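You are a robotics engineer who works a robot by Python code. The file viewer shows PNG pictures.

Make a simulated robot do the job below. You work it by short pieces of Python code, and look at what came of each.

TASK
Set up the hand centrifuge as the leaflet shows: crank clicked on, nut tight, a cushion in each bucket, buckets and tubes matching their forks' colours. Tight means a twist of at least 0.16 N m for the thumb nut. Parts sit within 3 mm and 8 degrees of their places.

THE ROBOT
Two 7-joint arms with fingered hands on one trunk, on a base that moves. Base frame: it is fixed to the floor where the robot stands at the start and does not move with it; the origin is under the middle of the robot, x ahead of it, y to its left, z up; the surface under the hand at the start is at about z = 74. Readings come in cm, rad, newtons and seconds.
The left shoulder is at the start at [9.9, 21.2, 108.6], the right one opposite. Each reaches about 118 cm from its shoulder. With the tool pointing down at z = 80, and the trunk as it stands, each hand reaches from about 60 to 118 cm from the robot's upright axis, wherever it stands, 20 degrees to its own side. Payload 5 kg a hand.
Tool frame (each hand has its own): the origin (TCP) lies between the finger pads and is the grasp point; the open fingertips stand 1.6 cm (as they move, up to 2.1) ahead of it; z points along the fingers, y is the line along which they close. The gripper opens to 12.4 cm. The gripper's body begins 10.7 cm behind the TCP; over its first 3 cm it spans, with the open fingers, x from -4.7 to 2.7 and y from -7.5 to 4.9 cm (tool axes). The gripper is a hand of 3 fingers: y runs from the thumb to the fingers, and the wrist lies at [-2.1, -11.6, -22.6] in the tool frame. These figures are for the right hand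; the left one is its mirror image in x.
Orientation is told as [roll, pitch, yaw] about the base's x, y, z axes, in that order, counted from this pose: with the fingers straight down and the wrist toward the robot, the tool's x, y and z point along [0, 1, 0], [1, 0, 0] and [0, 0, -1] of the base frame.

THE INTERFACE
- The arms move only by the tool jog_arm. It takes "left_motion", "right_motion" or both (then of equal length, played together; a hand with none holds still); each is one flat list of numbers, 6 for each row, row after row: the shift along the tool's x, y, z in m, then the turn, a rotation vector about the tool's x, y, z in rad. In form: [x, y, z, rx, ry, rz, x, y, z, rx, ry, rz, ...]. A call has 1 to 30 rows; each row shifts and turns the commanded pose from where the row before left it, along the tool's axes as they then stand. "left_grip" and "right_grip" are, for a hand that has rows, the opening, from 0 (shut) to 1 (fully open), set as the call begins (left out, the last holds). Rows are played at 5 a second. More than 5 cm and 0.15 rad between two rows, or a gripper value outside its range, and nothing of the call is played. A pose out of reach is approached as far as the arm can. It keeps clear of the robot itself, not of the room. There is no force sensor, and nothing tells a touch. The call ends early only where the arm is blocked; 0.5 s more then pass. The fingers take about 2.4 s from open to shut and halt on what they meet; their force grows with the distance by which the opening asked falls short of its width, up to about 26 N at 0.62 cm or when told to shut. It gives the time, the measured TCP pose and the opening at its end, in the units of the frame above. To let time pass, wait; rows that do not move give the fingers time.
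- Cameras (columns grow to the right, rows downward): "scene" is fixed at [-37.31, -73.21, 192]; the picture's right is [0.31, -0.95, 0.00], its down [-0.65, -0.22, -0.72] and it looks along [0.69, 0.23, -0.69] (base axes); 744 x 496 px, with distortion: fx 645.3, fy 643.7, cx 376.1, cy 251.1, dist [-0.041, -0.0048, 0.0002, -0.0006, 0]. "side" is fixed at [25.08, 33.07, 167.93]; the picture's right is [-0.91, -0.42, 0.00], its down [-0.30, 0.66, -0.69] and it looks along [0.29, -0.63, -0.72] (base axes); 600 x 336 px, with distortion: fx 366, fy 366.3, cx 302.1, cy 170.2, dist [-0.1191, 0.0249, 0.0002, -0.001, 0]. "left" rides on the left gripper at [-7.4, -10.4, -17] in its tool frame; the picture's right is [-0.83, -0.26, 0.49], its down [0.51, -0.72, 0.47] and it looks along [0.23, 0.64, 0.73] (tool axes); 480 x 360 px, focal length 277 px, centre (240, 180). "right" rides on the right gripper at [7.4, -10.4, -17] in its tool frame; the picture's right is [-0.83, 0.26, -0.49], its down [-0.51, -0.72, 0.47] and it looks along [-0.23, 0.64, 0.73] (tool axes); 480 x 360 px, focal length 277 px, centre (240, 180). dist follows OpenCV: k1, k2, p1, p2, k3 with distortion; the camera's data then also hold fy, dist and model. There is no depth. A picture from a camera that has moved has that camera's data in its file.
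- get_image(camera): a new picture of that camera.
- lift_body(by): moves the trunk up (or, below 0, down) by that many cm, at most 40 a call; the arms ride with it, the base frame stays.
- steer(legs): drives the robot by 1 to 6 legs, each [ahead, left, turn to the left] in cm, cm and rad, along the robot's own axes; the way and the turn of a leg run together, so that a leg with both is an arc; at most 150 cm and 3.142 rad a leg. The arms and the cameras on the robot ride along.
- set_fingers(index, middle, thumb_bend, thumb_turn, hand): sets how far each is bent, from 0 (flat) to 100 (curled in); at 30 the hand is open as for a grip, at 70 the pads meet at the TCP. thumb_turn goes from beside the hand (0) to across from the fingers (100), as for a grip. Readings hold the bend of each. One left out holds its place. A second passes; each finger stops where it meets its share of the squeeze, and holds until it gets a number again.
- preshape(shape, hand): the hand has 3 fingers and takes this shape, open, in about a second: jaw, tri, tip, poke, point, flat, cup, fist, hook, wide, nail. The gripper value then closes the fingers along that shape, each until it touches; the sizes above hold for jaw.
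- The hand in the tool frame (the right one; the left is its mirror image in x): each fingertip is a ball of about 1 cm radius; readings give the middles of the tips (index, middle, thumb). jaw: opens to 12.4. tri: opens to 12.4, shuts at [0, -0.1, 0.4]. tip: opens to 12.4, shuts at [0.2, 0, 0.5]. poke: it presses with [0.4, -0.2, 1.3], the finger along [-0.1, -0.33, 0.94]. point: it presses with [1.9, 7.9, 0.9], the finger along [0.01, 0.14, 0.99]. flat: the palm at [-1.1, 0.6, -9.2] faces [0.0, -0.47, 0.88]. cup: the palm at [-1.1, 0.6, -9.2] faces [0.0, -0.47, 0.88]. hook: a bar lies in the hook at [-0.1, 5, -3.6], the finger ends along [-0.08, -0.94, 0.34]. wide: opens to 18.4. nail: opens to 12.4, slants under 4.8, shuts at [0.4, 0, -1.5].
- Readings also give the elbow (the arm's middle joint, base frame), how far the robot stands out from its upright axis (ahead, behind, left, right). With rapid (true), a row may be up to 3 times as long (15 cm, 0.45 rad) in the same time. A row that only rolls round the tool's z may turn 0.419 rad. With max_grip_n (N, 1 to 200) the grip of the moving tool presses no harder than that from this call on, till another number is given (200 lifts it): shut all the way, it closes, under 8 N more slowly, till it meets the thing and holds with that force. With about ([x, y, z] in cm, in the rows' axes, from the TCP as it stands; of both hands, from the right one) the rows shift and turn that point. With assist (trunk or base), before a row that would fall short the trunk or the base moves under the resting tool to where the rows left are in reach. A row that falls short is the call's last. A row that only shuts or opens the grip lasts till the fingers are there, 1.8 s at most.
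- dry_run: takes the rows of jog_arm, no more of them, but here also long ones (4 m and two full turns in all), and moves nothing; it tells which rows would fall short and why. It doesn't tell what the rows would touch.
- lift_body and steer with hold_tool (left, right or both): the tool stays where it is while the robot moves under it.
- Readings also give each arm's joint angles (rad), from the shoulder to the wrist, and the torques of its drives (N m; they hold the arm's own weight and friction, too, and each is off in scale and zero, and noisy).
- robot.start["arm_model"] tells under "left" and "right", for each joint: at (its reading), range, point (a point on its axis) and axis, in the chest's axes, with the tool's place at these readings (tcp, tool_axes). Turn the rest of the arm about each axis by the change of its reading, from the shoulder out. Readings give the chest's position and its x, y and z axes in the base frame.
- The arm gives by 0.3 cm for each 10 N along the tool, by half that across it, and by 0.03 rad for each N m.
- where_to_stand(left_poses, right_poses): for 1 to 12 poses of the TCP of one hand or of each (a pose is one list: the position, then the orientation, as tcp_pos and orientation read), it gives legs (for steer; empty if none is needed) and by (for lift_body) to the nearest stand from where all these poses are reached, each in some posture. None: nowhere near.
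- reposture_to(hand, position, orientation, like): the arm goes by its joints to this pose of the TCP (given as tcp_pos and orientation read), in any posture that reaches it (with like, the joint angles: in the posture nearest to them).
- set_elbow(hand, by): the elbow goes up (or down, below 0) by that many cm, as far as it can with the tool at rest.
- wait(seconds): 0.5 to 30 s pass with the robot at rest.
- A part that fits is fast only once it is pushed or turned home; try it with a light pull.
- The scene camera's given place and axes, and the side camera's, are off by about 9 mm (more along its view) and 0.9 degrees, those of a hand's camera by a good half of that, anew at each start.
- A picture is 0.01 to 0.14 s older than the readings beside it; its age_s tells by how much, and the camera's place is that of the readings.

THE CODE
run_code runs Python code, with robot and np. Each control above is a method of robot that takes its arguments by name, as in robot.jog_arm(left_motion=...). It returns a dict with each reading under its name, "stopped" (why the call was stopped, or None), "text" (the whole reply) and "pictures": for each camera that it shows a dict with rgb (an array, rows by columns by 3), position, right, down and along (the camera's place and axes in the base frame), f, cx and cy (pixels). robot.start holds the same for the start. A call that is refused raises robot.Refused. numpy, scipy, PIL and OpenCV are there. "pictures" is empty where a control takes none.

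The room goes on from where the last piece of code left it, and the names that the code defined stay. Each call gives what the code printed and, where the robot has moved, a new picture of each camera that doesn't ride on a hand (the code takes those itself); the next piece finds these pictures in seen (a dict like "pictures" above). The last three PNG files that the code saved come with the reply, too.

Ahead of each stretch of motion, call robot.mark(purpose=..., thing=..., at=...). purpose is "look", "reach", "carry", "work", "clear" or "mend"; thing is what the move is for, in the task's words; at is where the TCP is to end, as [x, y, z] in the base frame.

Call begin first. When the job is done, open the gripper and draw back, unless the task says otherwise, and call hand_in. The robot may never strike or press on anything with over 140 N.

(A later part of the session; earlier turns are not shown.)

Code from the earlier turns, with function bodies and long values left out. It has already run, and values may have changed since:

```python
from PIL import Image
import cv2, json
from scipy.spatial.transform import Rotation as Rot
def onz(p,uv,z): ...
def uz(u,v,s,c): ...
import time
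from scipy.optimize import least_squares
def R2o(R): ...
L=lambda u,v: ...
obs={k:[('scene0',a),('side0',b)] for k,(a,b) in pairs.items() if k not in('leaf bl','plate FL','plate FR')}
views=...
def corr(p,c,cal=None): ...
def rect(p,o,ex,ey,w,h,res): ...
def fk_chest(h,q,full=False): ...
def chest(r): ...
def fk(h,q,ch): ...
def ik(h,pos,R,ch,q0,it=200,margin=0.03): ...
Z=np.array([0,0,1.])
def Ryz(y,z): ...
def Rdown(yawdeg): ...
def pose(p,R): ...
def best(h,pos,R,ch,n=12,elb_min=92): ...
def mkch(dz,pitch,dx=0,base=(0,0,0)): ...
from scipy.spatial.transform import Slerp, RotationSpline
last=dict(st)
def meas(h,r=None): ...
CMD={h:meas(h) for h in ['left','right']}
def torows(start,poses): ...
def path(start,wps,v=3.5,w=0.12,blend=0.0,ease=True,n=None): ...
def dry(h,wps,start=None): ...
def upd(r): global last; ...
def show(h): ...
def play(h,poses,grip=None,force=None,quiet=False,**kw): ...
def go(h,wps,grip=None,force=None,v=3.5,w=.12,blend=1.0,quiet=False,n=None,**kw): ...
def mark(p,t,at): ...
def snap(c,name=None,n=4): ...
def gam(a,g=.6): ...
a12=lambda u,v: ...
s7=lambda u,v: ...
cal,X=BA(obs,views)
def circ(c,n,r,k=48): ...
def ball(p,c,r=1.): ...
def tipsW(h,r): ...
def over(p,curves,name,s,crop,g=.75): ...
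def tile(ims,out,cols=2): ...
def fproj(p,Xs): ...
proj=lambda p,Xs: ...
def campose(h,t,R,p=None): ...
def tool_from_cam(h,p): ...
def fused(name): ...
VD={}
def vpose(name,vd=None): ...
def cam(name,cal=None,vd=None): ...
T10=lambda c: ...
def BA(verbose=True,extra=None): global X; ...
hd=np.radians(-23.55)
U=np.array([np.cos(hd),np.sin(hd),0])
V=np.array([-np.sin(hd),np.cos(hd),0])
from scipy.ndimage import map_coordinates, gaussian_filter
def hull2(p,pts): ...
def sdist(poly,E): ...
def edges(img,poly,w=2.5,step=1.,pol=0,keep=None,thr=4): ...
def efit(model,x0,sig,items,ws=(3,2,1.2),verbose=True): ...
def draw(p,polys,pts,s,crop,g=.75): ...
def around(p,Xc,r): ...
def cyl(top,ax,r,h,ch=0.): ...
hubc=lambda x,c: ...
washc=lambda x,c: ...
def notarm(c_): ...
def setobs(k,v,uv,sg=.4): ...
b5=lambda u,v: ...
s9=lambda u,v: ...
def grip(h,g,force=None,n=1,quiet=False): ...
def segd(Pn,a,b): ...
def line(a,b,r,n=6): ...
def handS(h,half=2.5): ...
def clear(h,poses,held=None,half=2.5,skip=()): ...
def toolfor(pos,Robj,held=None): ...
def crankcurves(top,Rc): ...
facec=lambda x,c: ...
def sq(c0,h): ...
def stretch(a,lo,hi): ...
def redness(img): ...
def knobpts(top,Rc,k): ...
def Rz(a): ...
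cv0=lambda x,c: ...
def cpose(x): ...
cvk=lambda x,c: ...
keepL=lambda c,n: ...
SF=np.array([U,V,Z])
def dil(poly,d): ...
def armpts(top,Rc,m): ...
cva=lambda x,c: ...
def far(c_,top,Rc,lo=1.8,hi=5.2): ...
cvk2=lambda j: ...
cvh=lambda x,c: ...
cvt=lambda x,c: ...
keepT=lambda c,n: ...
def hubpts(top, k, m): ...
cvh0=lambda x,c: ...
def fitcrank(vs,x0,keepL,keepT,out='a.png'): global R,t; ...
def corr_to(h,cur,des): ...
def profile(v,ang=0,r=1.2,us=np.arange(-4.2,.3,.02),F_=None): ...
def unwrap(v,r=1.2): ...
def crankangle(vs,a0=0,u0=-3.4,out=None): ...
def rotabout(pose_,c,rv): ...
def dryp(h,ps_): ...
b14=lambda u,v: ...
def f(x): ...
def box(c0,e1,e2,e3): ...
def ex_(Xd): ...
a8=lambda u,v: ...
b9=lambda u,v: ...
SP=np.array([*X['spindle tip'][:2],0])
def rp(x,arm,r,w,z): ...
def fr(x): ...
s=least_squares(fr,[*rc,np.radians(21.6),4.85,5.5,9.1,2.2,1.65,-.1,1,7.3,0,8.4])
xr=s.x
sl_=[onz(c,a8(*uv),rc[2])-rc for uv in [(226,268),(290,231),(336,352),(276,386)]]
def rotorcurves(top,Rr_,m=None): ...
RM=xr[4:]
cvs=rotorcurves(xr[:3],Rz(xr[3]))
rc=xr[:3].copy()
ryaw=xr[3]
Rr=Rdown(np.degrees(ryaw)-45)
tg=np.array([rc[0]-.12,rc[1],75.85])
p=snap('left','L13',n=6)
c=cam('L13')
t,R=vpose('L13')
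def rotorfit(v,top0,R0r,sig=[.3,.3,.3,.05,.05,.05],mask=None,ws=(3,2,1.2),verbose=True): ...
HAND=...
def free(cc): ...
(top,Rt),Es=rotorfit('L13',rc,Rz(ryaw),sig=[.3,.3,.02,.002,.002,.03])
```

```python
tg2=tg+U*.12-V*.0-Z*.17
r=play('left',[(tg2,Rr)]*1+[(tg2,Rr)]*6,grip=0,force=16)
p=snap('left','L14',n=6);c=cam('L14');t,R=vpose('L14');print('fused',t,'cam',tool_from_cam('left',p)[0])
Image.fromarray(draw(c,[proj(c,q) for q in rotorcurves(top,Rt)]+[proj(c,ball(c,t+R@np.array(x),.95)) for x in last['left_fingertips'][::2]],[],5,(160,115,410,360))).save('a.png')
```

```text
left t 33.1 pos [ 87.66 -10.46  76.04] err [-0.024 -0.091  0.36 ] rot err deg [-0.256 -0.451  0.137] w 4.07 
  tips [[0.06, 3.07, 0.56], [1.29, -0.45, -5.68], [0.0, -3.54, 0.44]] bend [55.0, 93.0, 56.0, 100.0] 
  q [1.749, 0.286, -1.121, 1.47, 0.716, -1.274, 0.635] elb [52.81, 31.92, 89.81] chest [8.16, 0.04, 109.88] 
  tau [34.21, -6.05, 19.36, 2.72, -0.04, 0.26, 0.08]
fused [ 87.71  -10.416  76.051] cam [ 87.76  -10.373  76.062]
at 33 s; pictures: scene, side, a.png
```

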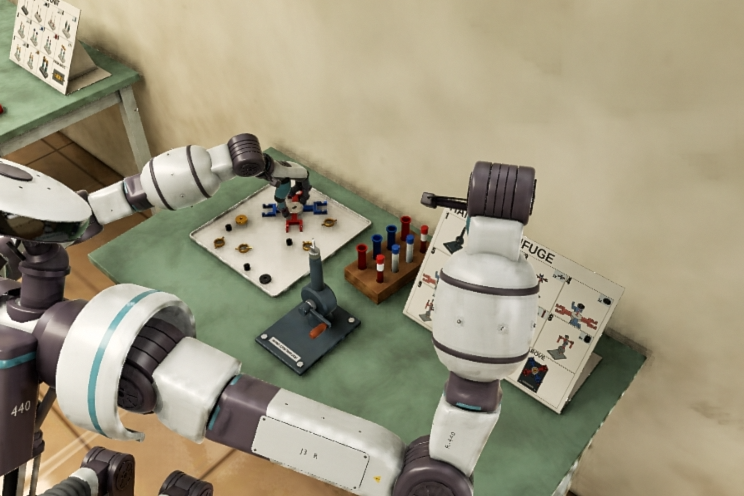

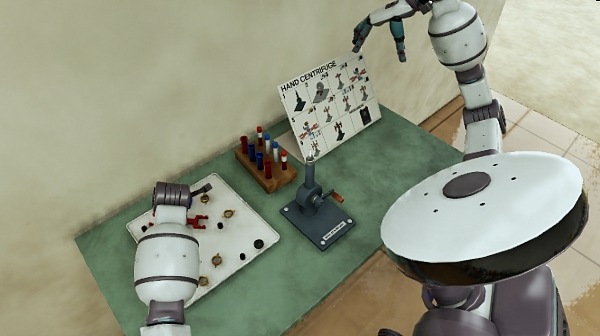

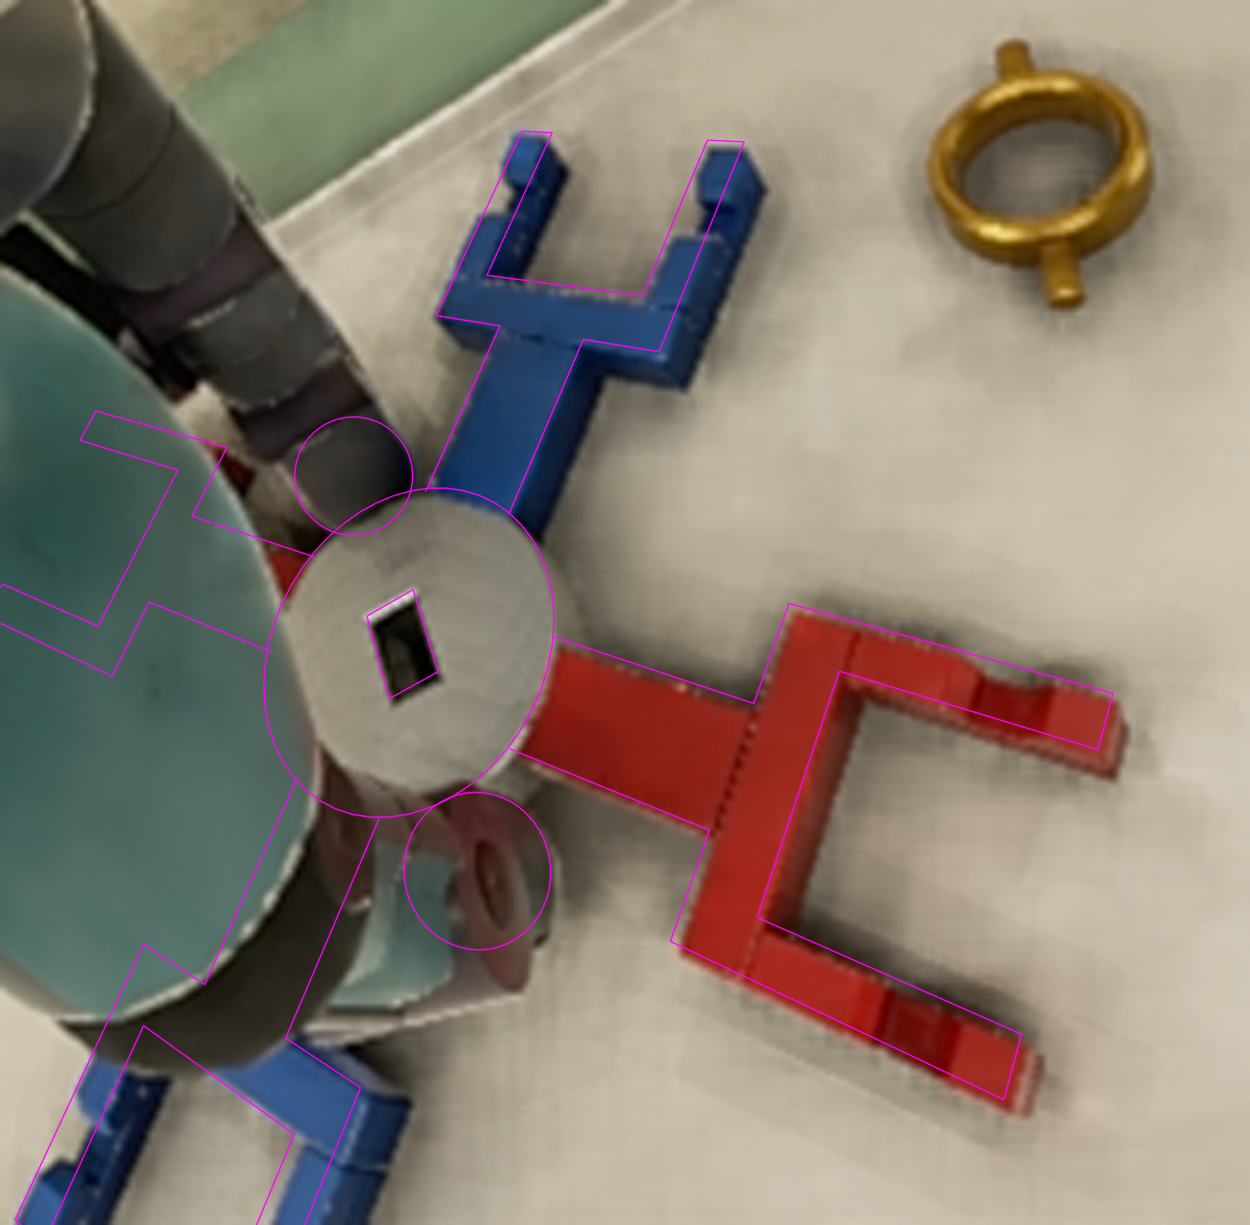

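```python
TRAY=74.5
def rotorcurves(top,Rr_,m=None):
    r1,r2,r3,wo,wi,zt,tk,aw,hr,sl1,sl2=m if m is not None else RM
    out=[circ(top,Rr_[:,2],hr)]
    for a in range(4):
        Ra=Rr_@Rz(a*np.pi/2)
        pl=[(2.5,aw),(r1,aw),(r1,wo),(r3,wo),(r3,wi),(r2,wi),(r2,-wi),(r3,-wi),(r3,-wo),(r1,-wo),(r1,-aw),(2.5,-aw)]
        out.append(np.array([top+Ra@[x,y,zt] for x,y in pl]))
    Ra=Rr_@Rz(-np.pi/4);out.append(np.array([top+Ra@[x*sl1,y*sl2,0] for x,y in [(1,1),(1,-1),(-1,-1),(-1,1),(1,1)]]))
    return out
RM=np.array([5.25,6.1,9.0,2.13,1.5,-.05,1.15,.8,2.45,.72,.42])
def rotorsamples(m,step=.12):
    """points on the top outline, their outward normals (rotor frame); notches left out"""
    P_=[];N_=[];A_=[]
    for a,cv_ in enumerate(rotorcurves(np.zeros(3),np.eye(3),m)[1:5]):
        for j,(p,q) in enumerate(zip(cv_[:-1],cv_[1:])):
            k=[20,8,22,3,22,20,22,3,22,8,20][j];d=(q-p)/np.linalg.norm(q-p)
            for s in np.linspace(.18,.82,k) if k<10 else np.linspace(.08,.92,k):
                if j in(2,8,4,6):
                    sr=s if j in(2,6) else 1-s;rr=(5.25+sr*3.75) if j in(2,8) else (6.1+sr*2.9)
                    if 7.1<rr<8.45: continue
                P_.append(p+(q-p)*s);N_.append(np.cross(Z,d));A_.append(a)
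    return np.array(P_),np.array(N_),np.array(A_)
def chroma(img):
    a=img.astype(float);return np.abs(a[...,0]-a[...,2])/(a.sum(2)+30)*300
def pedges(img,uv,n,w,pol=0,thr=8):
    o=np.arange(-w-.5,w+.51,.1);Q=uv[:,None]+o[None,:,None]*n[:,None]
    im=img.astype(float);im=im if im.ndim==3 else im[...,None]
    pr=np.stack([map_coordinates(im[...,k],[Q[...,1],Q[...,0]],order=3,mode='nearest') for k in range(im.shape[2])],-1)
    g=pr[:,10:]-pr[:,:-10];g=np.linalg.norm(g,axis=2) if pol==0 else pol*g.mean(2)
    j=g.argmax(1);E=uv+o[5:-5][j][:,None]*n;H,W=img.shape[:2]
    return E,(g.max(1)>thr)&(j>0)&(j<g.shape[1]-1)&(E[:,0]>2)&(E[:,0]<W-3)&(E[:,1]>2)&(E[:,1]<H-3)
def rotorpts(c,top,Rr_,m,sel=None):
    """silhouette points: top edge on far sides, bottom edge on near sides"""
    P_,N_,A_=rotorsamples(m);W=P_@Rr_.T+top;Nw=N_@Rr_.T
    near=((c['position']-W)*Nw).sum(1)>0 if sel is None else sel
    W=W-np.outer(near*m[6],Rr_[:,2]);T_=np.cross(Nw,Rr_[:,2])
    uv=proj(c,W);tt=proj(c,W+T_*.05)-uv;n=np.c_[tt[:,1],-tt[:,0]];n/=np.linalg.norm(n,axis=1)[:,None]
    n*=np.sign(((proj(c,W+Nw*.05)-uv)*n).sum(1))[:,None]
    return uv,n,near,A_
def rotorfit(vs,top0,R0r,sig=[.3,.3,.3,.05,.05,.05],msig=None,masks={},ws=(3,2,1.2),dv=False,out=None,arms=None):
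    nm=11 if msig is not None else 0
    x=np.zeros(6+nm+len(vs)+(2*len(vs) if dv else 0));cs=[cam(v) for v in vs]
    pz=lambda x:(top0+x[:3],Rot.from_rotvec(x[3:6]).as_matrix()@R0r)
    mm=lambda x:RM+x[6:6+nm] if nm else RM
    sg=np.r_[sig,msig if nm else [],[.25]*len(vs),[.5]*2*len(vs) if dv else []]
    for w in ws:
        D=[]
        for v,c in zip(vs,cs):
            uv,n,near,A_=rotorpts(c,*pz(x),mm(x));E,ok=pedges(c['rgb'],uv,n,w,0,20)
            if views[v][0]=='left': ok&=free(uv)
            if v in masks: ok&=masks[v](uv,A_)
            # colour check: just inside must be red or blue, just outside not
            ch=chroma(c['rgb']);a=c['rgb'].astype(float);col=np.maximum(a[...,0]-1.6*a[...,1],a[...,2]-1.35*a[...,0]-5)
            gi=lambda q:map_coordinates(col,[q[:,1],q[:,0]],order=1,mode='nearest')
            ok&=(gi(E-1.3*n)>0)&(gi(E+2*n)<0)
            D.append((E,ok,near))
        def f(x):
            r=[]
            for i,(c,(E,ok,near)) in enumerate(zip(cs,D)):
                uv,n,_,_=rotorpts(c,*pz(x),mm(x),near)
                if dv: uv=uv+x[6+nm+len(vs)+2*i:][:2]
                r.append((((E-uv)*n).sum(1)-x[6+nm+i])[ok]/.4)
            return np.concatenate(r+[x/sg])
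        s=least_squares(f,x,loss='soft_l1',x_scale=np.minimum(sg,.1),max_nfev=15);x=s.x
    sd=np.sqrt(np.diag(np.linalg.pinv(s.jac.T@s.jac)))
    top,Rt=pz(x);print('rotor',top,'tilt deg',np.degrees(Rt[:2,2]),'yaw',np.degrees(np.arctan2(Rt[1,0],Rt[0,0])),'sd',sd[:3],np.degrees(sd[3:6]),'n',[d[1].sum() for d in D],'rest',x[6+nm:],'res',np.median(np.abs(s.fun))*.4)
    if out:
        ims=[]
        for c,d in zip(cs,D):
            uv=proj(c,circ(top,Z,9.5));lo=np.maximum(uv.min(0),0);hi=np.minimum(uv.max(0),c['rgb'].shape[1::-1]);sc=max(1,int(800/max(hi-lo)))
            ims.append(draw(c,[proj(c,q) for q in rotorcurves(top,Rt,mm(x))],[d[0][d[1]]],sc,(*lo,*hi)))
        tile(ims,out,min(2,len(ims)))
    return top,Rt,mm(x)
t0=time.time()
top,Rt,m=rotorfit(['L12','L13','left0'],rc,Rz(ryaw),sig=[.2,.2,.03,.001,.001,.03],msig=[.1,.1,.1,.1,.1,.001,.1,.1,.001,.001,.001],dv=True,out='a.png');print(m,time.time()-t0)
```

```text
rotor [ 87.568 -10.359  75.722] tilt deg [-0.013  0.029] yaw 21.607468928852324 sd [0.031 0.028 0.028] [0.056 0.057 0.044] n [np.int64(127), np.int64(176), np.int64(301)] rest [-0.06  -0.182 -0.119 -0.834 -0.666 -0.332 -0.024 -0.76  -0.457] res 0.13690755004250252
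[ 5.207  6.059  8.954  2.18   1.518 -0.05   1.137  0.774  2.45   0.72   0.42 ] 58.85501027107239
at 33 s; pictures: a.png
```

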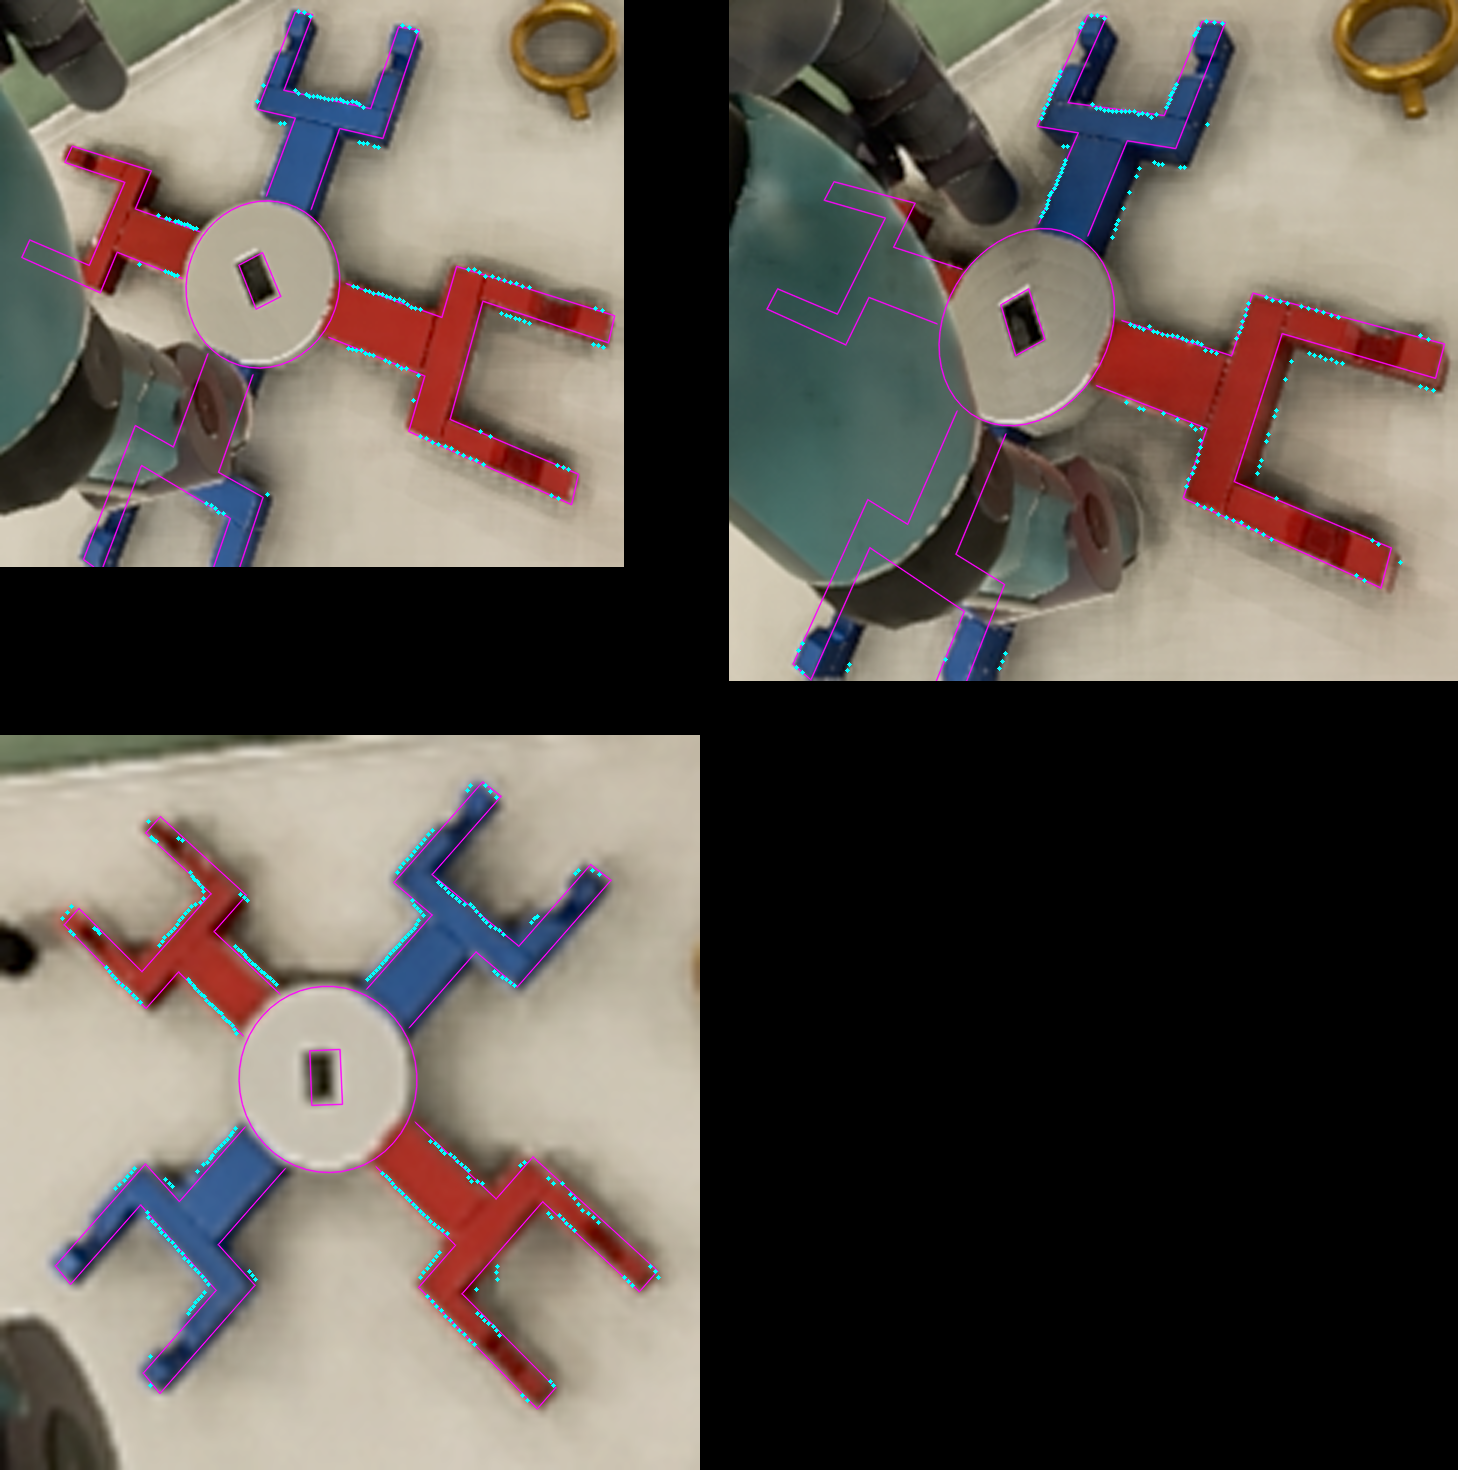

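```python
RM=m.copy();_rs=rotorsamples;_rc={}
def rotorsamples(m):
    k=m.tobytes()
    if k not in _rc:_rc[k]=_rs(m)
    return _rc[k]
top,Rt,_=rotorfit(['L14'],top,Rt,sig=[.2,.2,.02,.003,.003,.03]);t,R=vpose('L14');print('in tool',R.T@(top-t))
HELD=(R.T@(top-t),R.T@Rt)
mark('carry','rotor',[SP[0],SP[1],99])
p0=CMD['left'][0]
r=play('left',[(p0+Z*d,Rr) for d in (.5,1.2,2.5,4.5,6)])
p=snap('left','L15',n=4);t,R=vpose('L15')
top,Rt,_=rotorfit(['L15'],t+R@HELD[0],R@HELD[1],sig=[.3,.3,.3,.08,.08,.05],ws=(5,3,2,1.2),out='a.png');print('in tool',R.T@(top-t))
```

```text
rotor [ 87.473 -10.295  75.734] tilt deg [-0.106 -0.006] yaw 21.679440422418633 sd [0.01  0.005 0.016] [0.096 0.121 0.051] n [np.int64(232)] rest [-0.253] res 0.15310022860392278
in tool [ 0.019 -0.268  0.314]
left t 34.6 pos [ 87.62 -10.29  81.83] err [-0.064  0.079  0.15 ] rot err deg [-0.135 -0.316  0.195] w 3.98 
  tips [[-0.11, 2.87, 0.52], [1.25, -0.34, -7.0], [0.03, -3.31, 0.4]] bend [57.0, 100.0, 57.0, 100.0] 
  q [1.815, 0.284, -1.093, 1.494, 0.766, -1.351, 0.632] elb [53.97, 31.73, 92.31] chest [8.42, 0.08, 109.72] 
  tau [44.07, -6.67, 23.75, 5.72, -0.35, 1.25, 0.0]
rotor [ 87.4   -10.118  81.59 ] tilt deg [-0.224  0.234] yaw 21.332917153162494 sd [0.01  0.004 0.019] [0.116 0.141 0.048] n [np.int64(241)] rest [-0.289] res 0.10722209531319327
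in tool [-0.02  -0.361  0.259]
at 35 s; pictures: scene, side, a.png
```

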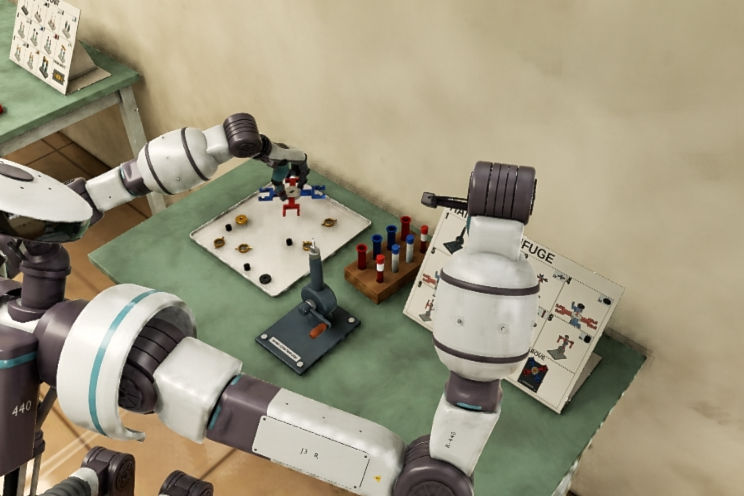

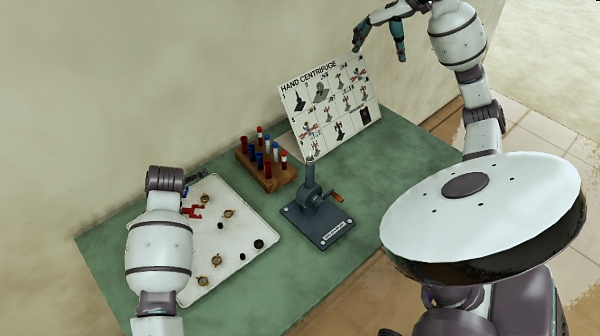

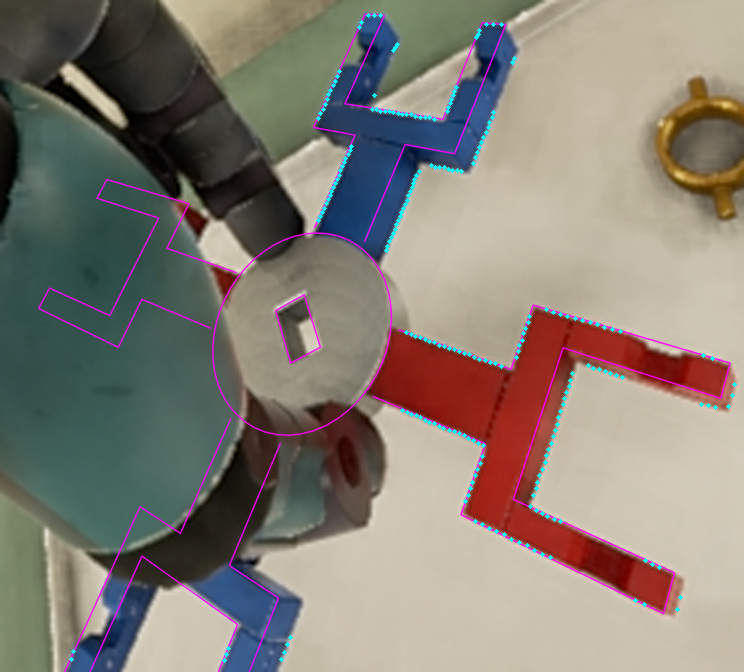

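```python
HELD=(R.T@(top-t),R.T@Rt)
RYAW=hd-np.pi/4
Rf=Rdown(np.degrees(hd)-90+.3)
st1=toolfor(SP+Z*103.6+U*4.5+V*.5,Rz(RYAW));print(st1,np.degrees(R2o(st1[1])))
p0=CMD['left'][0];sl=Slerp([0,1],Rot.from_matrix([Rr,st1[1]]))
wps=[(np.array([82,-13,94.]),sl(.25).as_matrix()),(np.array([68,-24,105.]),sl(.7).as_matrix()),st1]
ps_=path(CMD['left'],wps,3.0,.11,1.5)
rS=np.array([np.r_[HELD[0]+HELD[1]@Rz(a*np.pi/2)@[r_,w_,-.6],.8] for a in range(4) for r_,w_ in [(0,0),(3,0),(5.5,0),(5.5,2),(5.5,-2),(8.5,2),(8.5,-2)]])
print(len(ps_),clear('left',ps_,rS))
if dryp('left',ps_):
    play('left',ps_)
    p=snap('left','L16',n=8);t,R=vpose('L16');c=cam('L16');print('fused',t,'cam',tool_from_cam('left',p)[0])
    top,Rt,_=rotorfit(['L16'],t+R@HELD[0],R@HELD[1],sig=[.3,.3,.3,.08,.08,.05],ws=(5,3,2,1.2),out='a.png');print('in tool',R.T@(top-t))
    spc=lambda SP:box(SP+Z*97.5,U*.36,V*.63,Z*1.1)+[circ(SP+Z*97.5,Z,1.08),circ(SP+Z*97.38,Z,1.2),circ(SP+Z*96.3,Z,1.2),circ(SP+Z*100.9,Z,.3),circ(SP+Z*98.6,Z,.3)]
    cr=around(c,SP+Z*99,36);tile([over(c,spc(SP),None,10,cr,g=.8),over(c,[],None,10,cr,g=.8)],'b.png');print(cr)
```

```text
(array([ 56.538, -33.352, 103.859]), array([[ 0.921, -0.39 ,  0.003],
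       [-0.39 , -0.921, -0.   ],
       [ 0.003, -0.001, -1.   ]])) [   0.168    0.069 -112.937]
18 [((1.0, 16), ('held', 'stud')), ((3.1, 16), ('held', 'column')), ((4.6, 17), ('hand', 'stud')), ((5.3, 17), ('hand', 'column')), ((7.1, 0), ('hand', 'table')), ((7.1, 0), ('held', 'table'))]
left t 38.7 pos [ 56.57 -33.43 103.8 ] err [ 0.032 -0.078 -0.059] rot err deg [ 0.168 -0.013 -0.107] w 3.98 
  tips [[-0.11, 2.87, 0.52], [1.32, -0.36, -7.1], [0.03, -3.31, 0.4]] bend [57.0, 100.0, 57.0, 100.0] 
  q [2.143, -0.038, -1.119, 1.52, 1.744, -1.431, -0.403] elb [57.61, 16.24, 107.45] chest [8.23, 0.05, 109.71] 
  tau [38.61, -7.0, 26.04, -1.75, 1.07, 1.3, 0.28]
fused [ 56.598 -33.347 103.808] cam [ 56.626 -33.264 103.815]
rotor [ 56.736 -32.962 103.544] tilt deg [0.301 0.14 ] yaw -68.3743275383588 sd [0.005 0.012 0.028] [0.161 0.196 0.051] n [np.int64(230)] rest [-0.183] res 0.17291616718462335
in tool [-0.024 -0.407  0.266]
(277, 194, 349, 266)
at 39 s; pictures: scene, side, a.png, b.png
```

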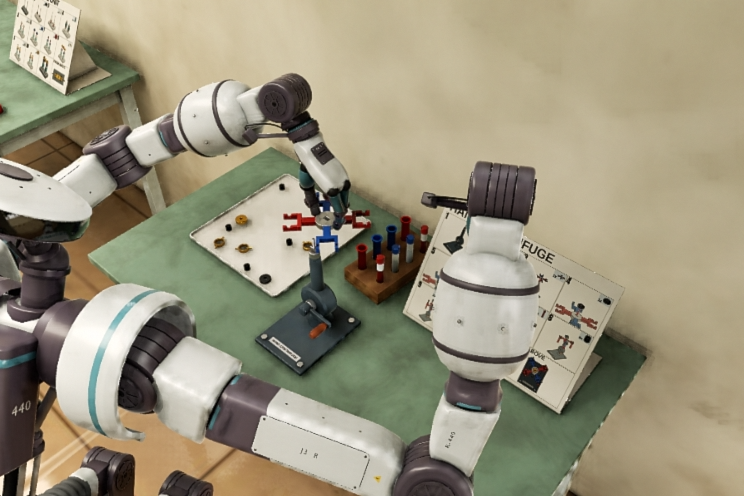

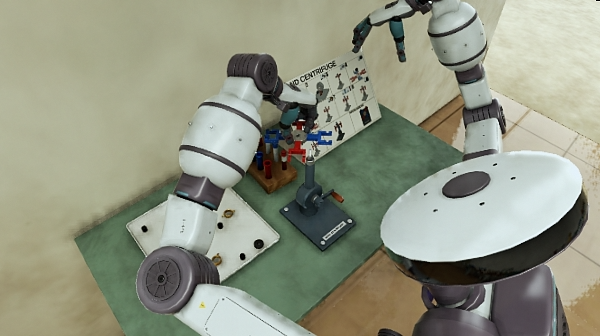

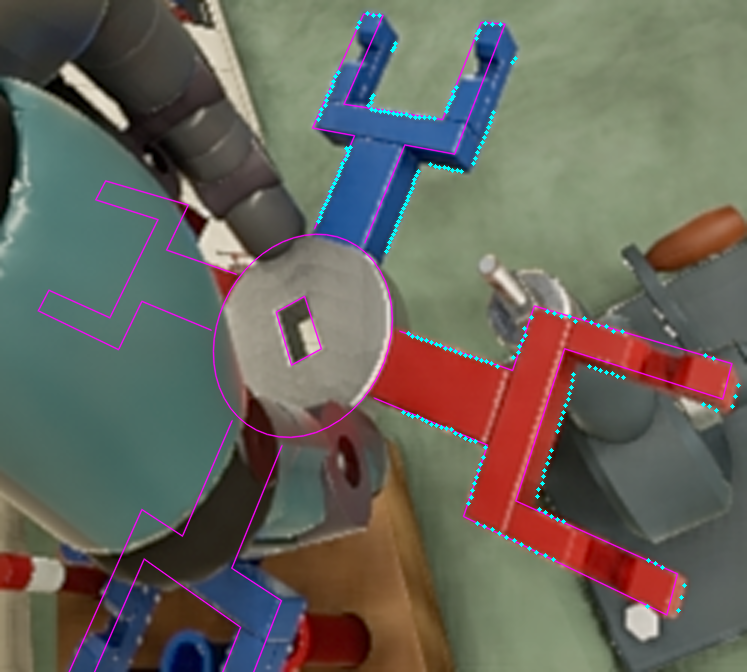

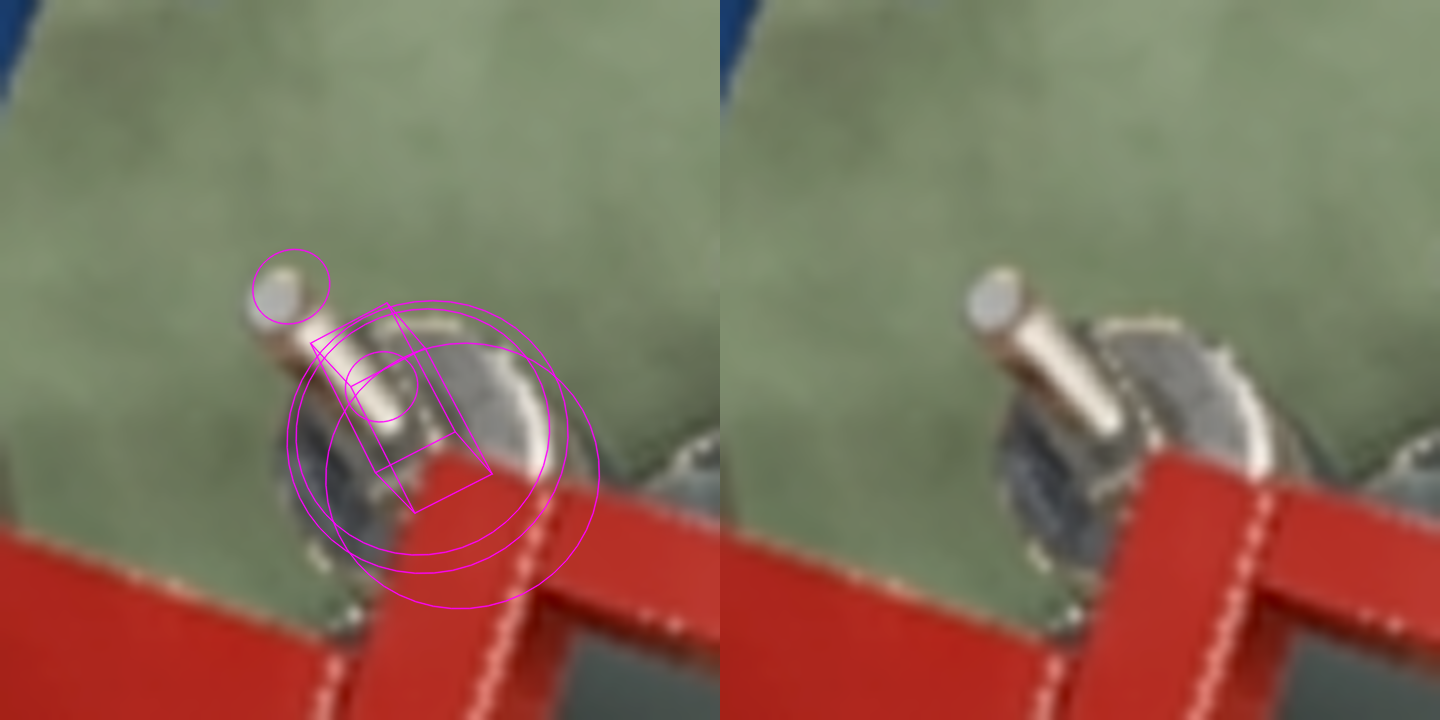

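```python
def blob(v,Xc,r=9,bright=True):
    c=cam(v);uv=proj(c,Xc)[0];g=c['rgb'].astype(float).mean(2);yy,xx=np.mgrid[:g.shape[0],:g.shape[1]]
    for _ in range(3):
        m=(xx-uv[0])**2+(yy-uv[1])**2<r*r;val=g if bright else -g
        lo,hi=np.percentile(val[m],[15,92]);w=np.clip((val-lo)/(hi-lo)*2-.5,0,1)*m;uv=np.array([(w*xx).sum(),(w*yy).sum()])/w.sum()
    return uv
setobs('spindle tip','L16',uz(276,298,10,cr[:2]),.3);setobs('collar','L16',uz(410,447,10,cr[:2]),.5)
uv=blob('L16',X['boltBL'],9);print(uv-proj(c,X['boltBL'])[0]);setobs('boltBL','L16',uv,.5)
s=BA(verbose=['spindle tip','collar','boltBL','face'],extra=ex_);print(VD['L16'])
SP=np.array([*X['spindle tip'][:2],0]);c=cam('L16');t,R=vpose('L16')
top,Rt,_=rotorfit(['L16'],t+R@HELD[0],R@HELD[1],sig=[.3,.3,.05,.08,.08,.05],ws=(2,1.2));print('in tool',R.T@(top-t))
tipv=onz(c,obs['spindle tip'][-1][1],X['spindle tip'][2]);print('stud seen',tipv,'tool',t,'cmd',CMD['left'][0])
cr2=around(c,top,24);over(c,rotorcurves(top,Rt)+[q-Z*1.2 for q in rotorcurves(top,Rt)[5:]],'a.png',16,cr2,g=.9)
```

```text
[-0.411  1.206]
scene [0.702 0.043 1.157] [-0.429  0.504  0.479] sd [0.289 0.282 0.248] [0.103 0.107 0.088]
side [-0.532  0.555 -1.06 ] [-0.249  0.386  0.127] sd [0.285 0.31  0.165] [0.153 0.142 0.078]
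left [-0.254  0.104  0.939] [0.423 0.044 0.393] sd [0.038 0.041 0.056] [0.078 0.073 0.076]
right [0.107 0.139 0.263] [-0.433  0.397 -0.233] sd [0.111 0.088 0.216] [0.162 0.189 0.14 ]
spindle tip [ 52.432 -31.73  100.909] sd [0.04 0.04 0.05] [[0.1, 0.1], [0.0, 0.0], [-0.1, 0.1], [0.0, -0.0]]
collar [ 52.44  -31.724  97.397] sd [0.04 0.05 0.07] [[0.2, -0.1], [-0.2, 0.3], [0.2, -0.3], [0.1, -0.1]]
boltBL [ 58.711 -28.098  75.625] sd [0.06 0.05 0.08] [[-0.0, -0.0], [0.1, -0.2], [-0.1, -0.1], [0.5, -0.3], [0.2, -0.0], [-0.1, -0.2]]
face [ 50.62  -30.94   82.473] sd [0.05 0.06 0.06] [[0.1, -0.1], [0.2, -0.1]]
tips [[0.0, 0.1], [-0.5, -0.1], [-0.6, 0.1], [0.3, -0.4], [0.6, -0.6], [-0.2, 0.4], [0.1, 0.1], [0.4, -0.4], [0.6, -0.0], [0.3, 0.5], [0.7, 0.8]]
cost 81.4529211253796 dof 197
[-0.027 -0.01   0.002 -0.     0.     0.   ]
rotor [ 56.693 -33.022 103.491] tilt deg [0.308 0.125] yaw -68.3335810877844 sd [0.005 0.011 0.027] [0.162 0.191 0.052] n [np.int64(230)] rest [-0.192] res 0.19150551305774077
in tool [-0.019 -0.355  0.32 ]
stud seen [ 52.435 -31.73  100.909] tool [ 56.571 -33.357 103.81 ] cmd [ 56.538 -33.352 103.859]
at 39 s; pictures: a.png
```

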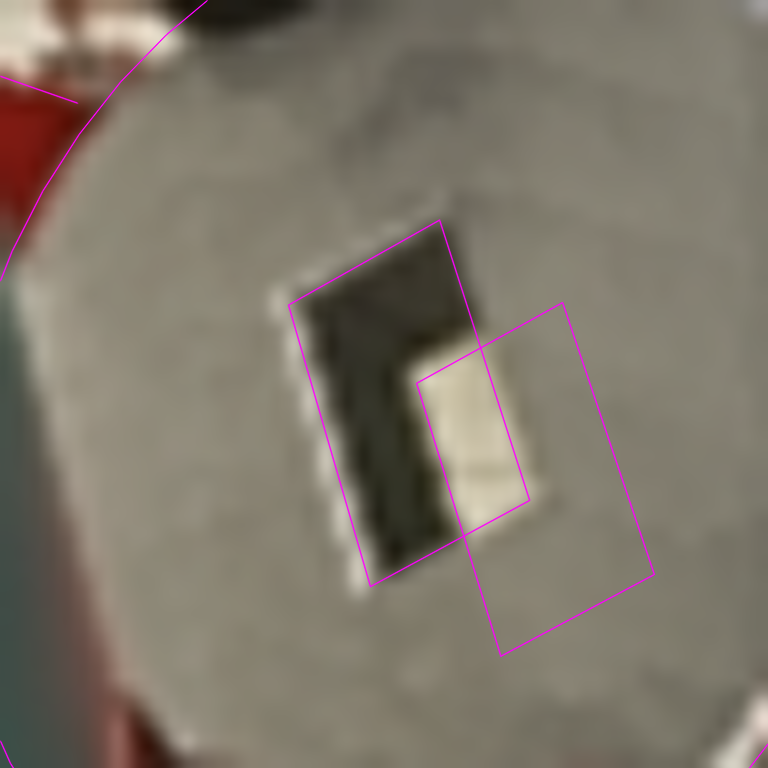

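```python
def corr_to(h,cur,des,tm=None):
    dR=des[1]@cur[1].T;p,R_=CMD[h];tm=meas(h)[0] if tm is None else tm
    return p+(des[0]+dR@(tm-cur[0])-tm),dR@R_
HELD=(R.T@(top-t),R.T@Rt)
g1=corr_to('left',(top,Rt),(SP+Z*102.8,Rz(RYAW)),t)
ps_=path(CMD['left'],[(g1[0]+U*1.0+Z*.3,g1[1]),g1],1.2,.1,.5)+[g1]+[(g1[0]-Z*d,g1[1]) for d in (.3,.7,1.1,1.5,1.9,2.3,2.7)]
play('left',ps_)
p=snap('left','L17',n=8);t,R=vpose('L17');c=cam('L17');print('fused',t,'cam',tool_from_cam('left',p)[0])
top,Rt,_=rotorfit(['L17'],t+R@HELD[0],R@HELD[1],sig=[.3,.3,.2,.08,.08,.05],ws=(5,3,2,1.2),out='a.png');print('in tool',R.T@(top-t),'rel',SF@(top-SP))
cr2=around(c,top,24);tile([over(c,rotorcurves(top,Rt)+[circ(SP+Z*100.85,Z,.3),circ(SP+Z*top[2],Z,.3)],None,15,cr2,g=.9),over(c,[],None,15,cr2,g=.9)],'b.png');print(cr2)
```

```text
left t 41.6 pos [ 52.29 -31.91 100.5 ] err [0.016 0.15  0.034] rot err deg [-0.107  0.234  0.109] w 3.98 
  tips [[-0.11, 2.87, 0.52], [1.32, -0.36, -7.1], [0.03, -3.31, 0.4]] bend [57.0, 100.0, 57.0, 100.0] 
  q [2.147, 0.03, -1.204, 1.679, 1.754, -1.326, -0.321] elb [57.95, 19.32, 107.61] chest [8.24, 0.03, 109.67] 
  tau [37.59, -7.42, 25.31, -0.93, 0.81, 1.34, 0.25]
fused [ 52.242 -31.902 100.455] cam [ 52.193 -31.894 100.41 ]
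rotor [ 52.368 -31.551 100.191] tilt deg [-0.065  0.098] yaw -68.28259176722503 sd [0.005 0.011 0.024] [0.163 0.166 0.054] n [np.int64(236)] rest [-0.182] res 0.21327658280718598
in tool [-0.021 -0.372  0.265] rel [ -0.13    0.138 100.191]
(216, 221, 264, 269)
at 42 s; pictures: scene, side, a.png, b.png
```

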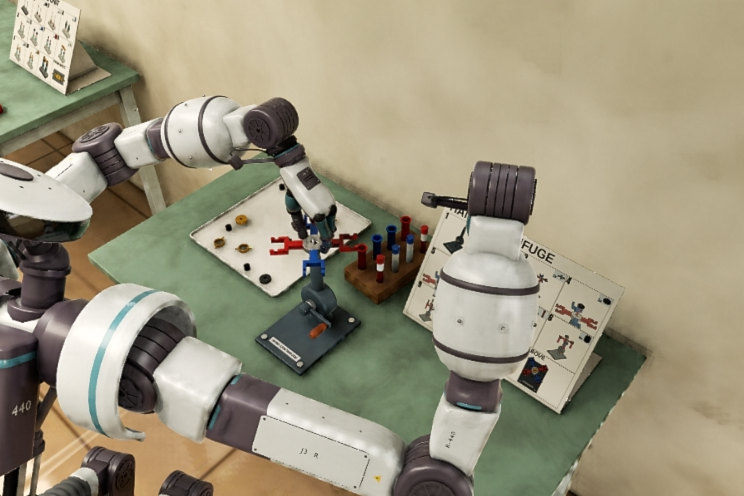

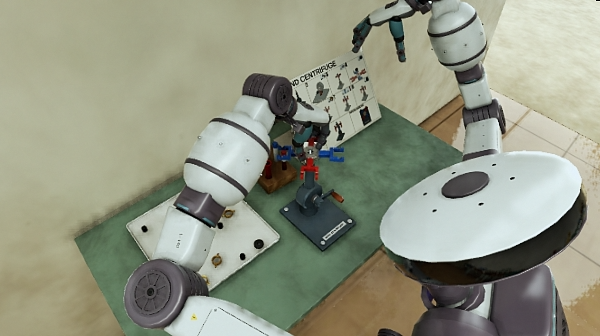

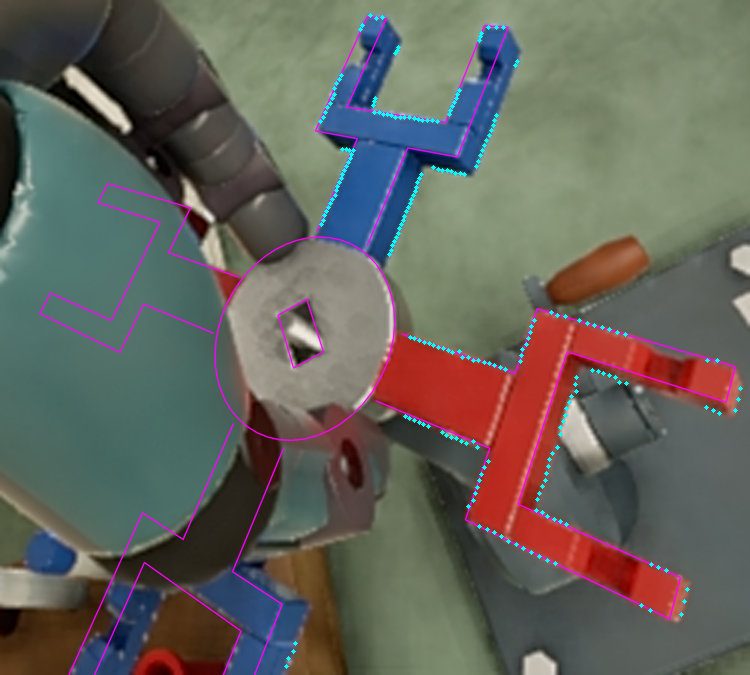

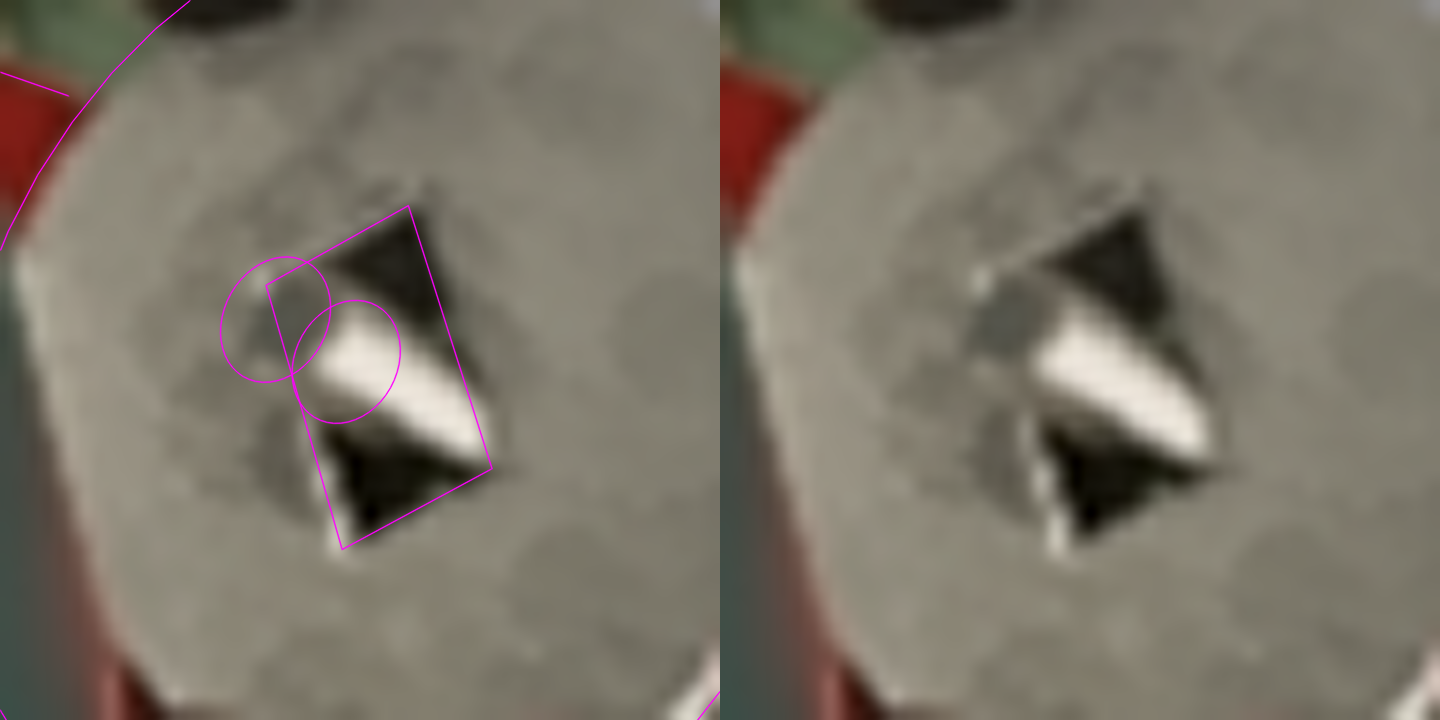

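```python
p0,R0_=CMD['left'];p1=p0+U*.07-V*.12;R1=Rz(np.radians(-.2))@R0_
play('left',[(p1-Z*d,R1) for d in (.1,.3,.5,.7,.95,1.25,1.5,1.7)])
p=snap('left','L18',n=8);t,R=vpose('L18');c=cam('L18');print('fused',t,'cam',tool_from_cam('left',p)[0])
top,Rt,_=rotorfit(['L18'],t+R@HELD[0],R@HELD[1],sig=[.3,.3,.2,.08,.08,.05],ws=(5,3,2,1.2),out='a.png');print('in tool',R.T@(top-t),'rel',SF@(top-SP))
cr2=around(c,top,24);tile([over(c,rotorcurves(top,Rt)+[circ(SP+Z*100.85,Z,.3),circ(SP+Z*top[2],Z,.3)],None,15,cr2,g=.9),over(c,[],None,15,cr2,g=.9)],'b.png');print(cr2)
```

```text
left t 43.6 pos [ 52.46 -32.12  99.13] err [0.17  0.078 0.364] rot err deg [ 0.074 -0.217  0.078] w 3.98 
  tips [[-0.18, 2.69, 0.47], [1.32, -0.36, -7.1], [-0.12, -3.39, 0.47]] bend [58.0, 100.0, 57.0, 100.0] 
  q [2.131, 0.028, -1.218, 1.681, 1.735, -1.321, -0.335] elb [57.51, 19.1, 106.52] chest [8.18, 0.09, 109.68] 
  tau [33.64, -8.47, 21.0, -0.51, 0.15, 1.33, -0.08]
fused [ 52.466 -32.105  99.152] cam [ 52.472 -32.09   99.175]
rotor [ 52.557 -31.634  98.961] tilt deg [-0.423 -0.407] yaw -68.31009210344783 sd [0.005 0.01  0.022] [0.16  0.161 0.052] n [np.int64(232)] rest [-0.207] res 0.19650884042251232
in tool [-0.105 -0.467  0.194] rel [ 0.076  0.138 98.961]
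(217, 221, 265, 269)
at 44 s; pictures: scene, side, a.png, b.png
```

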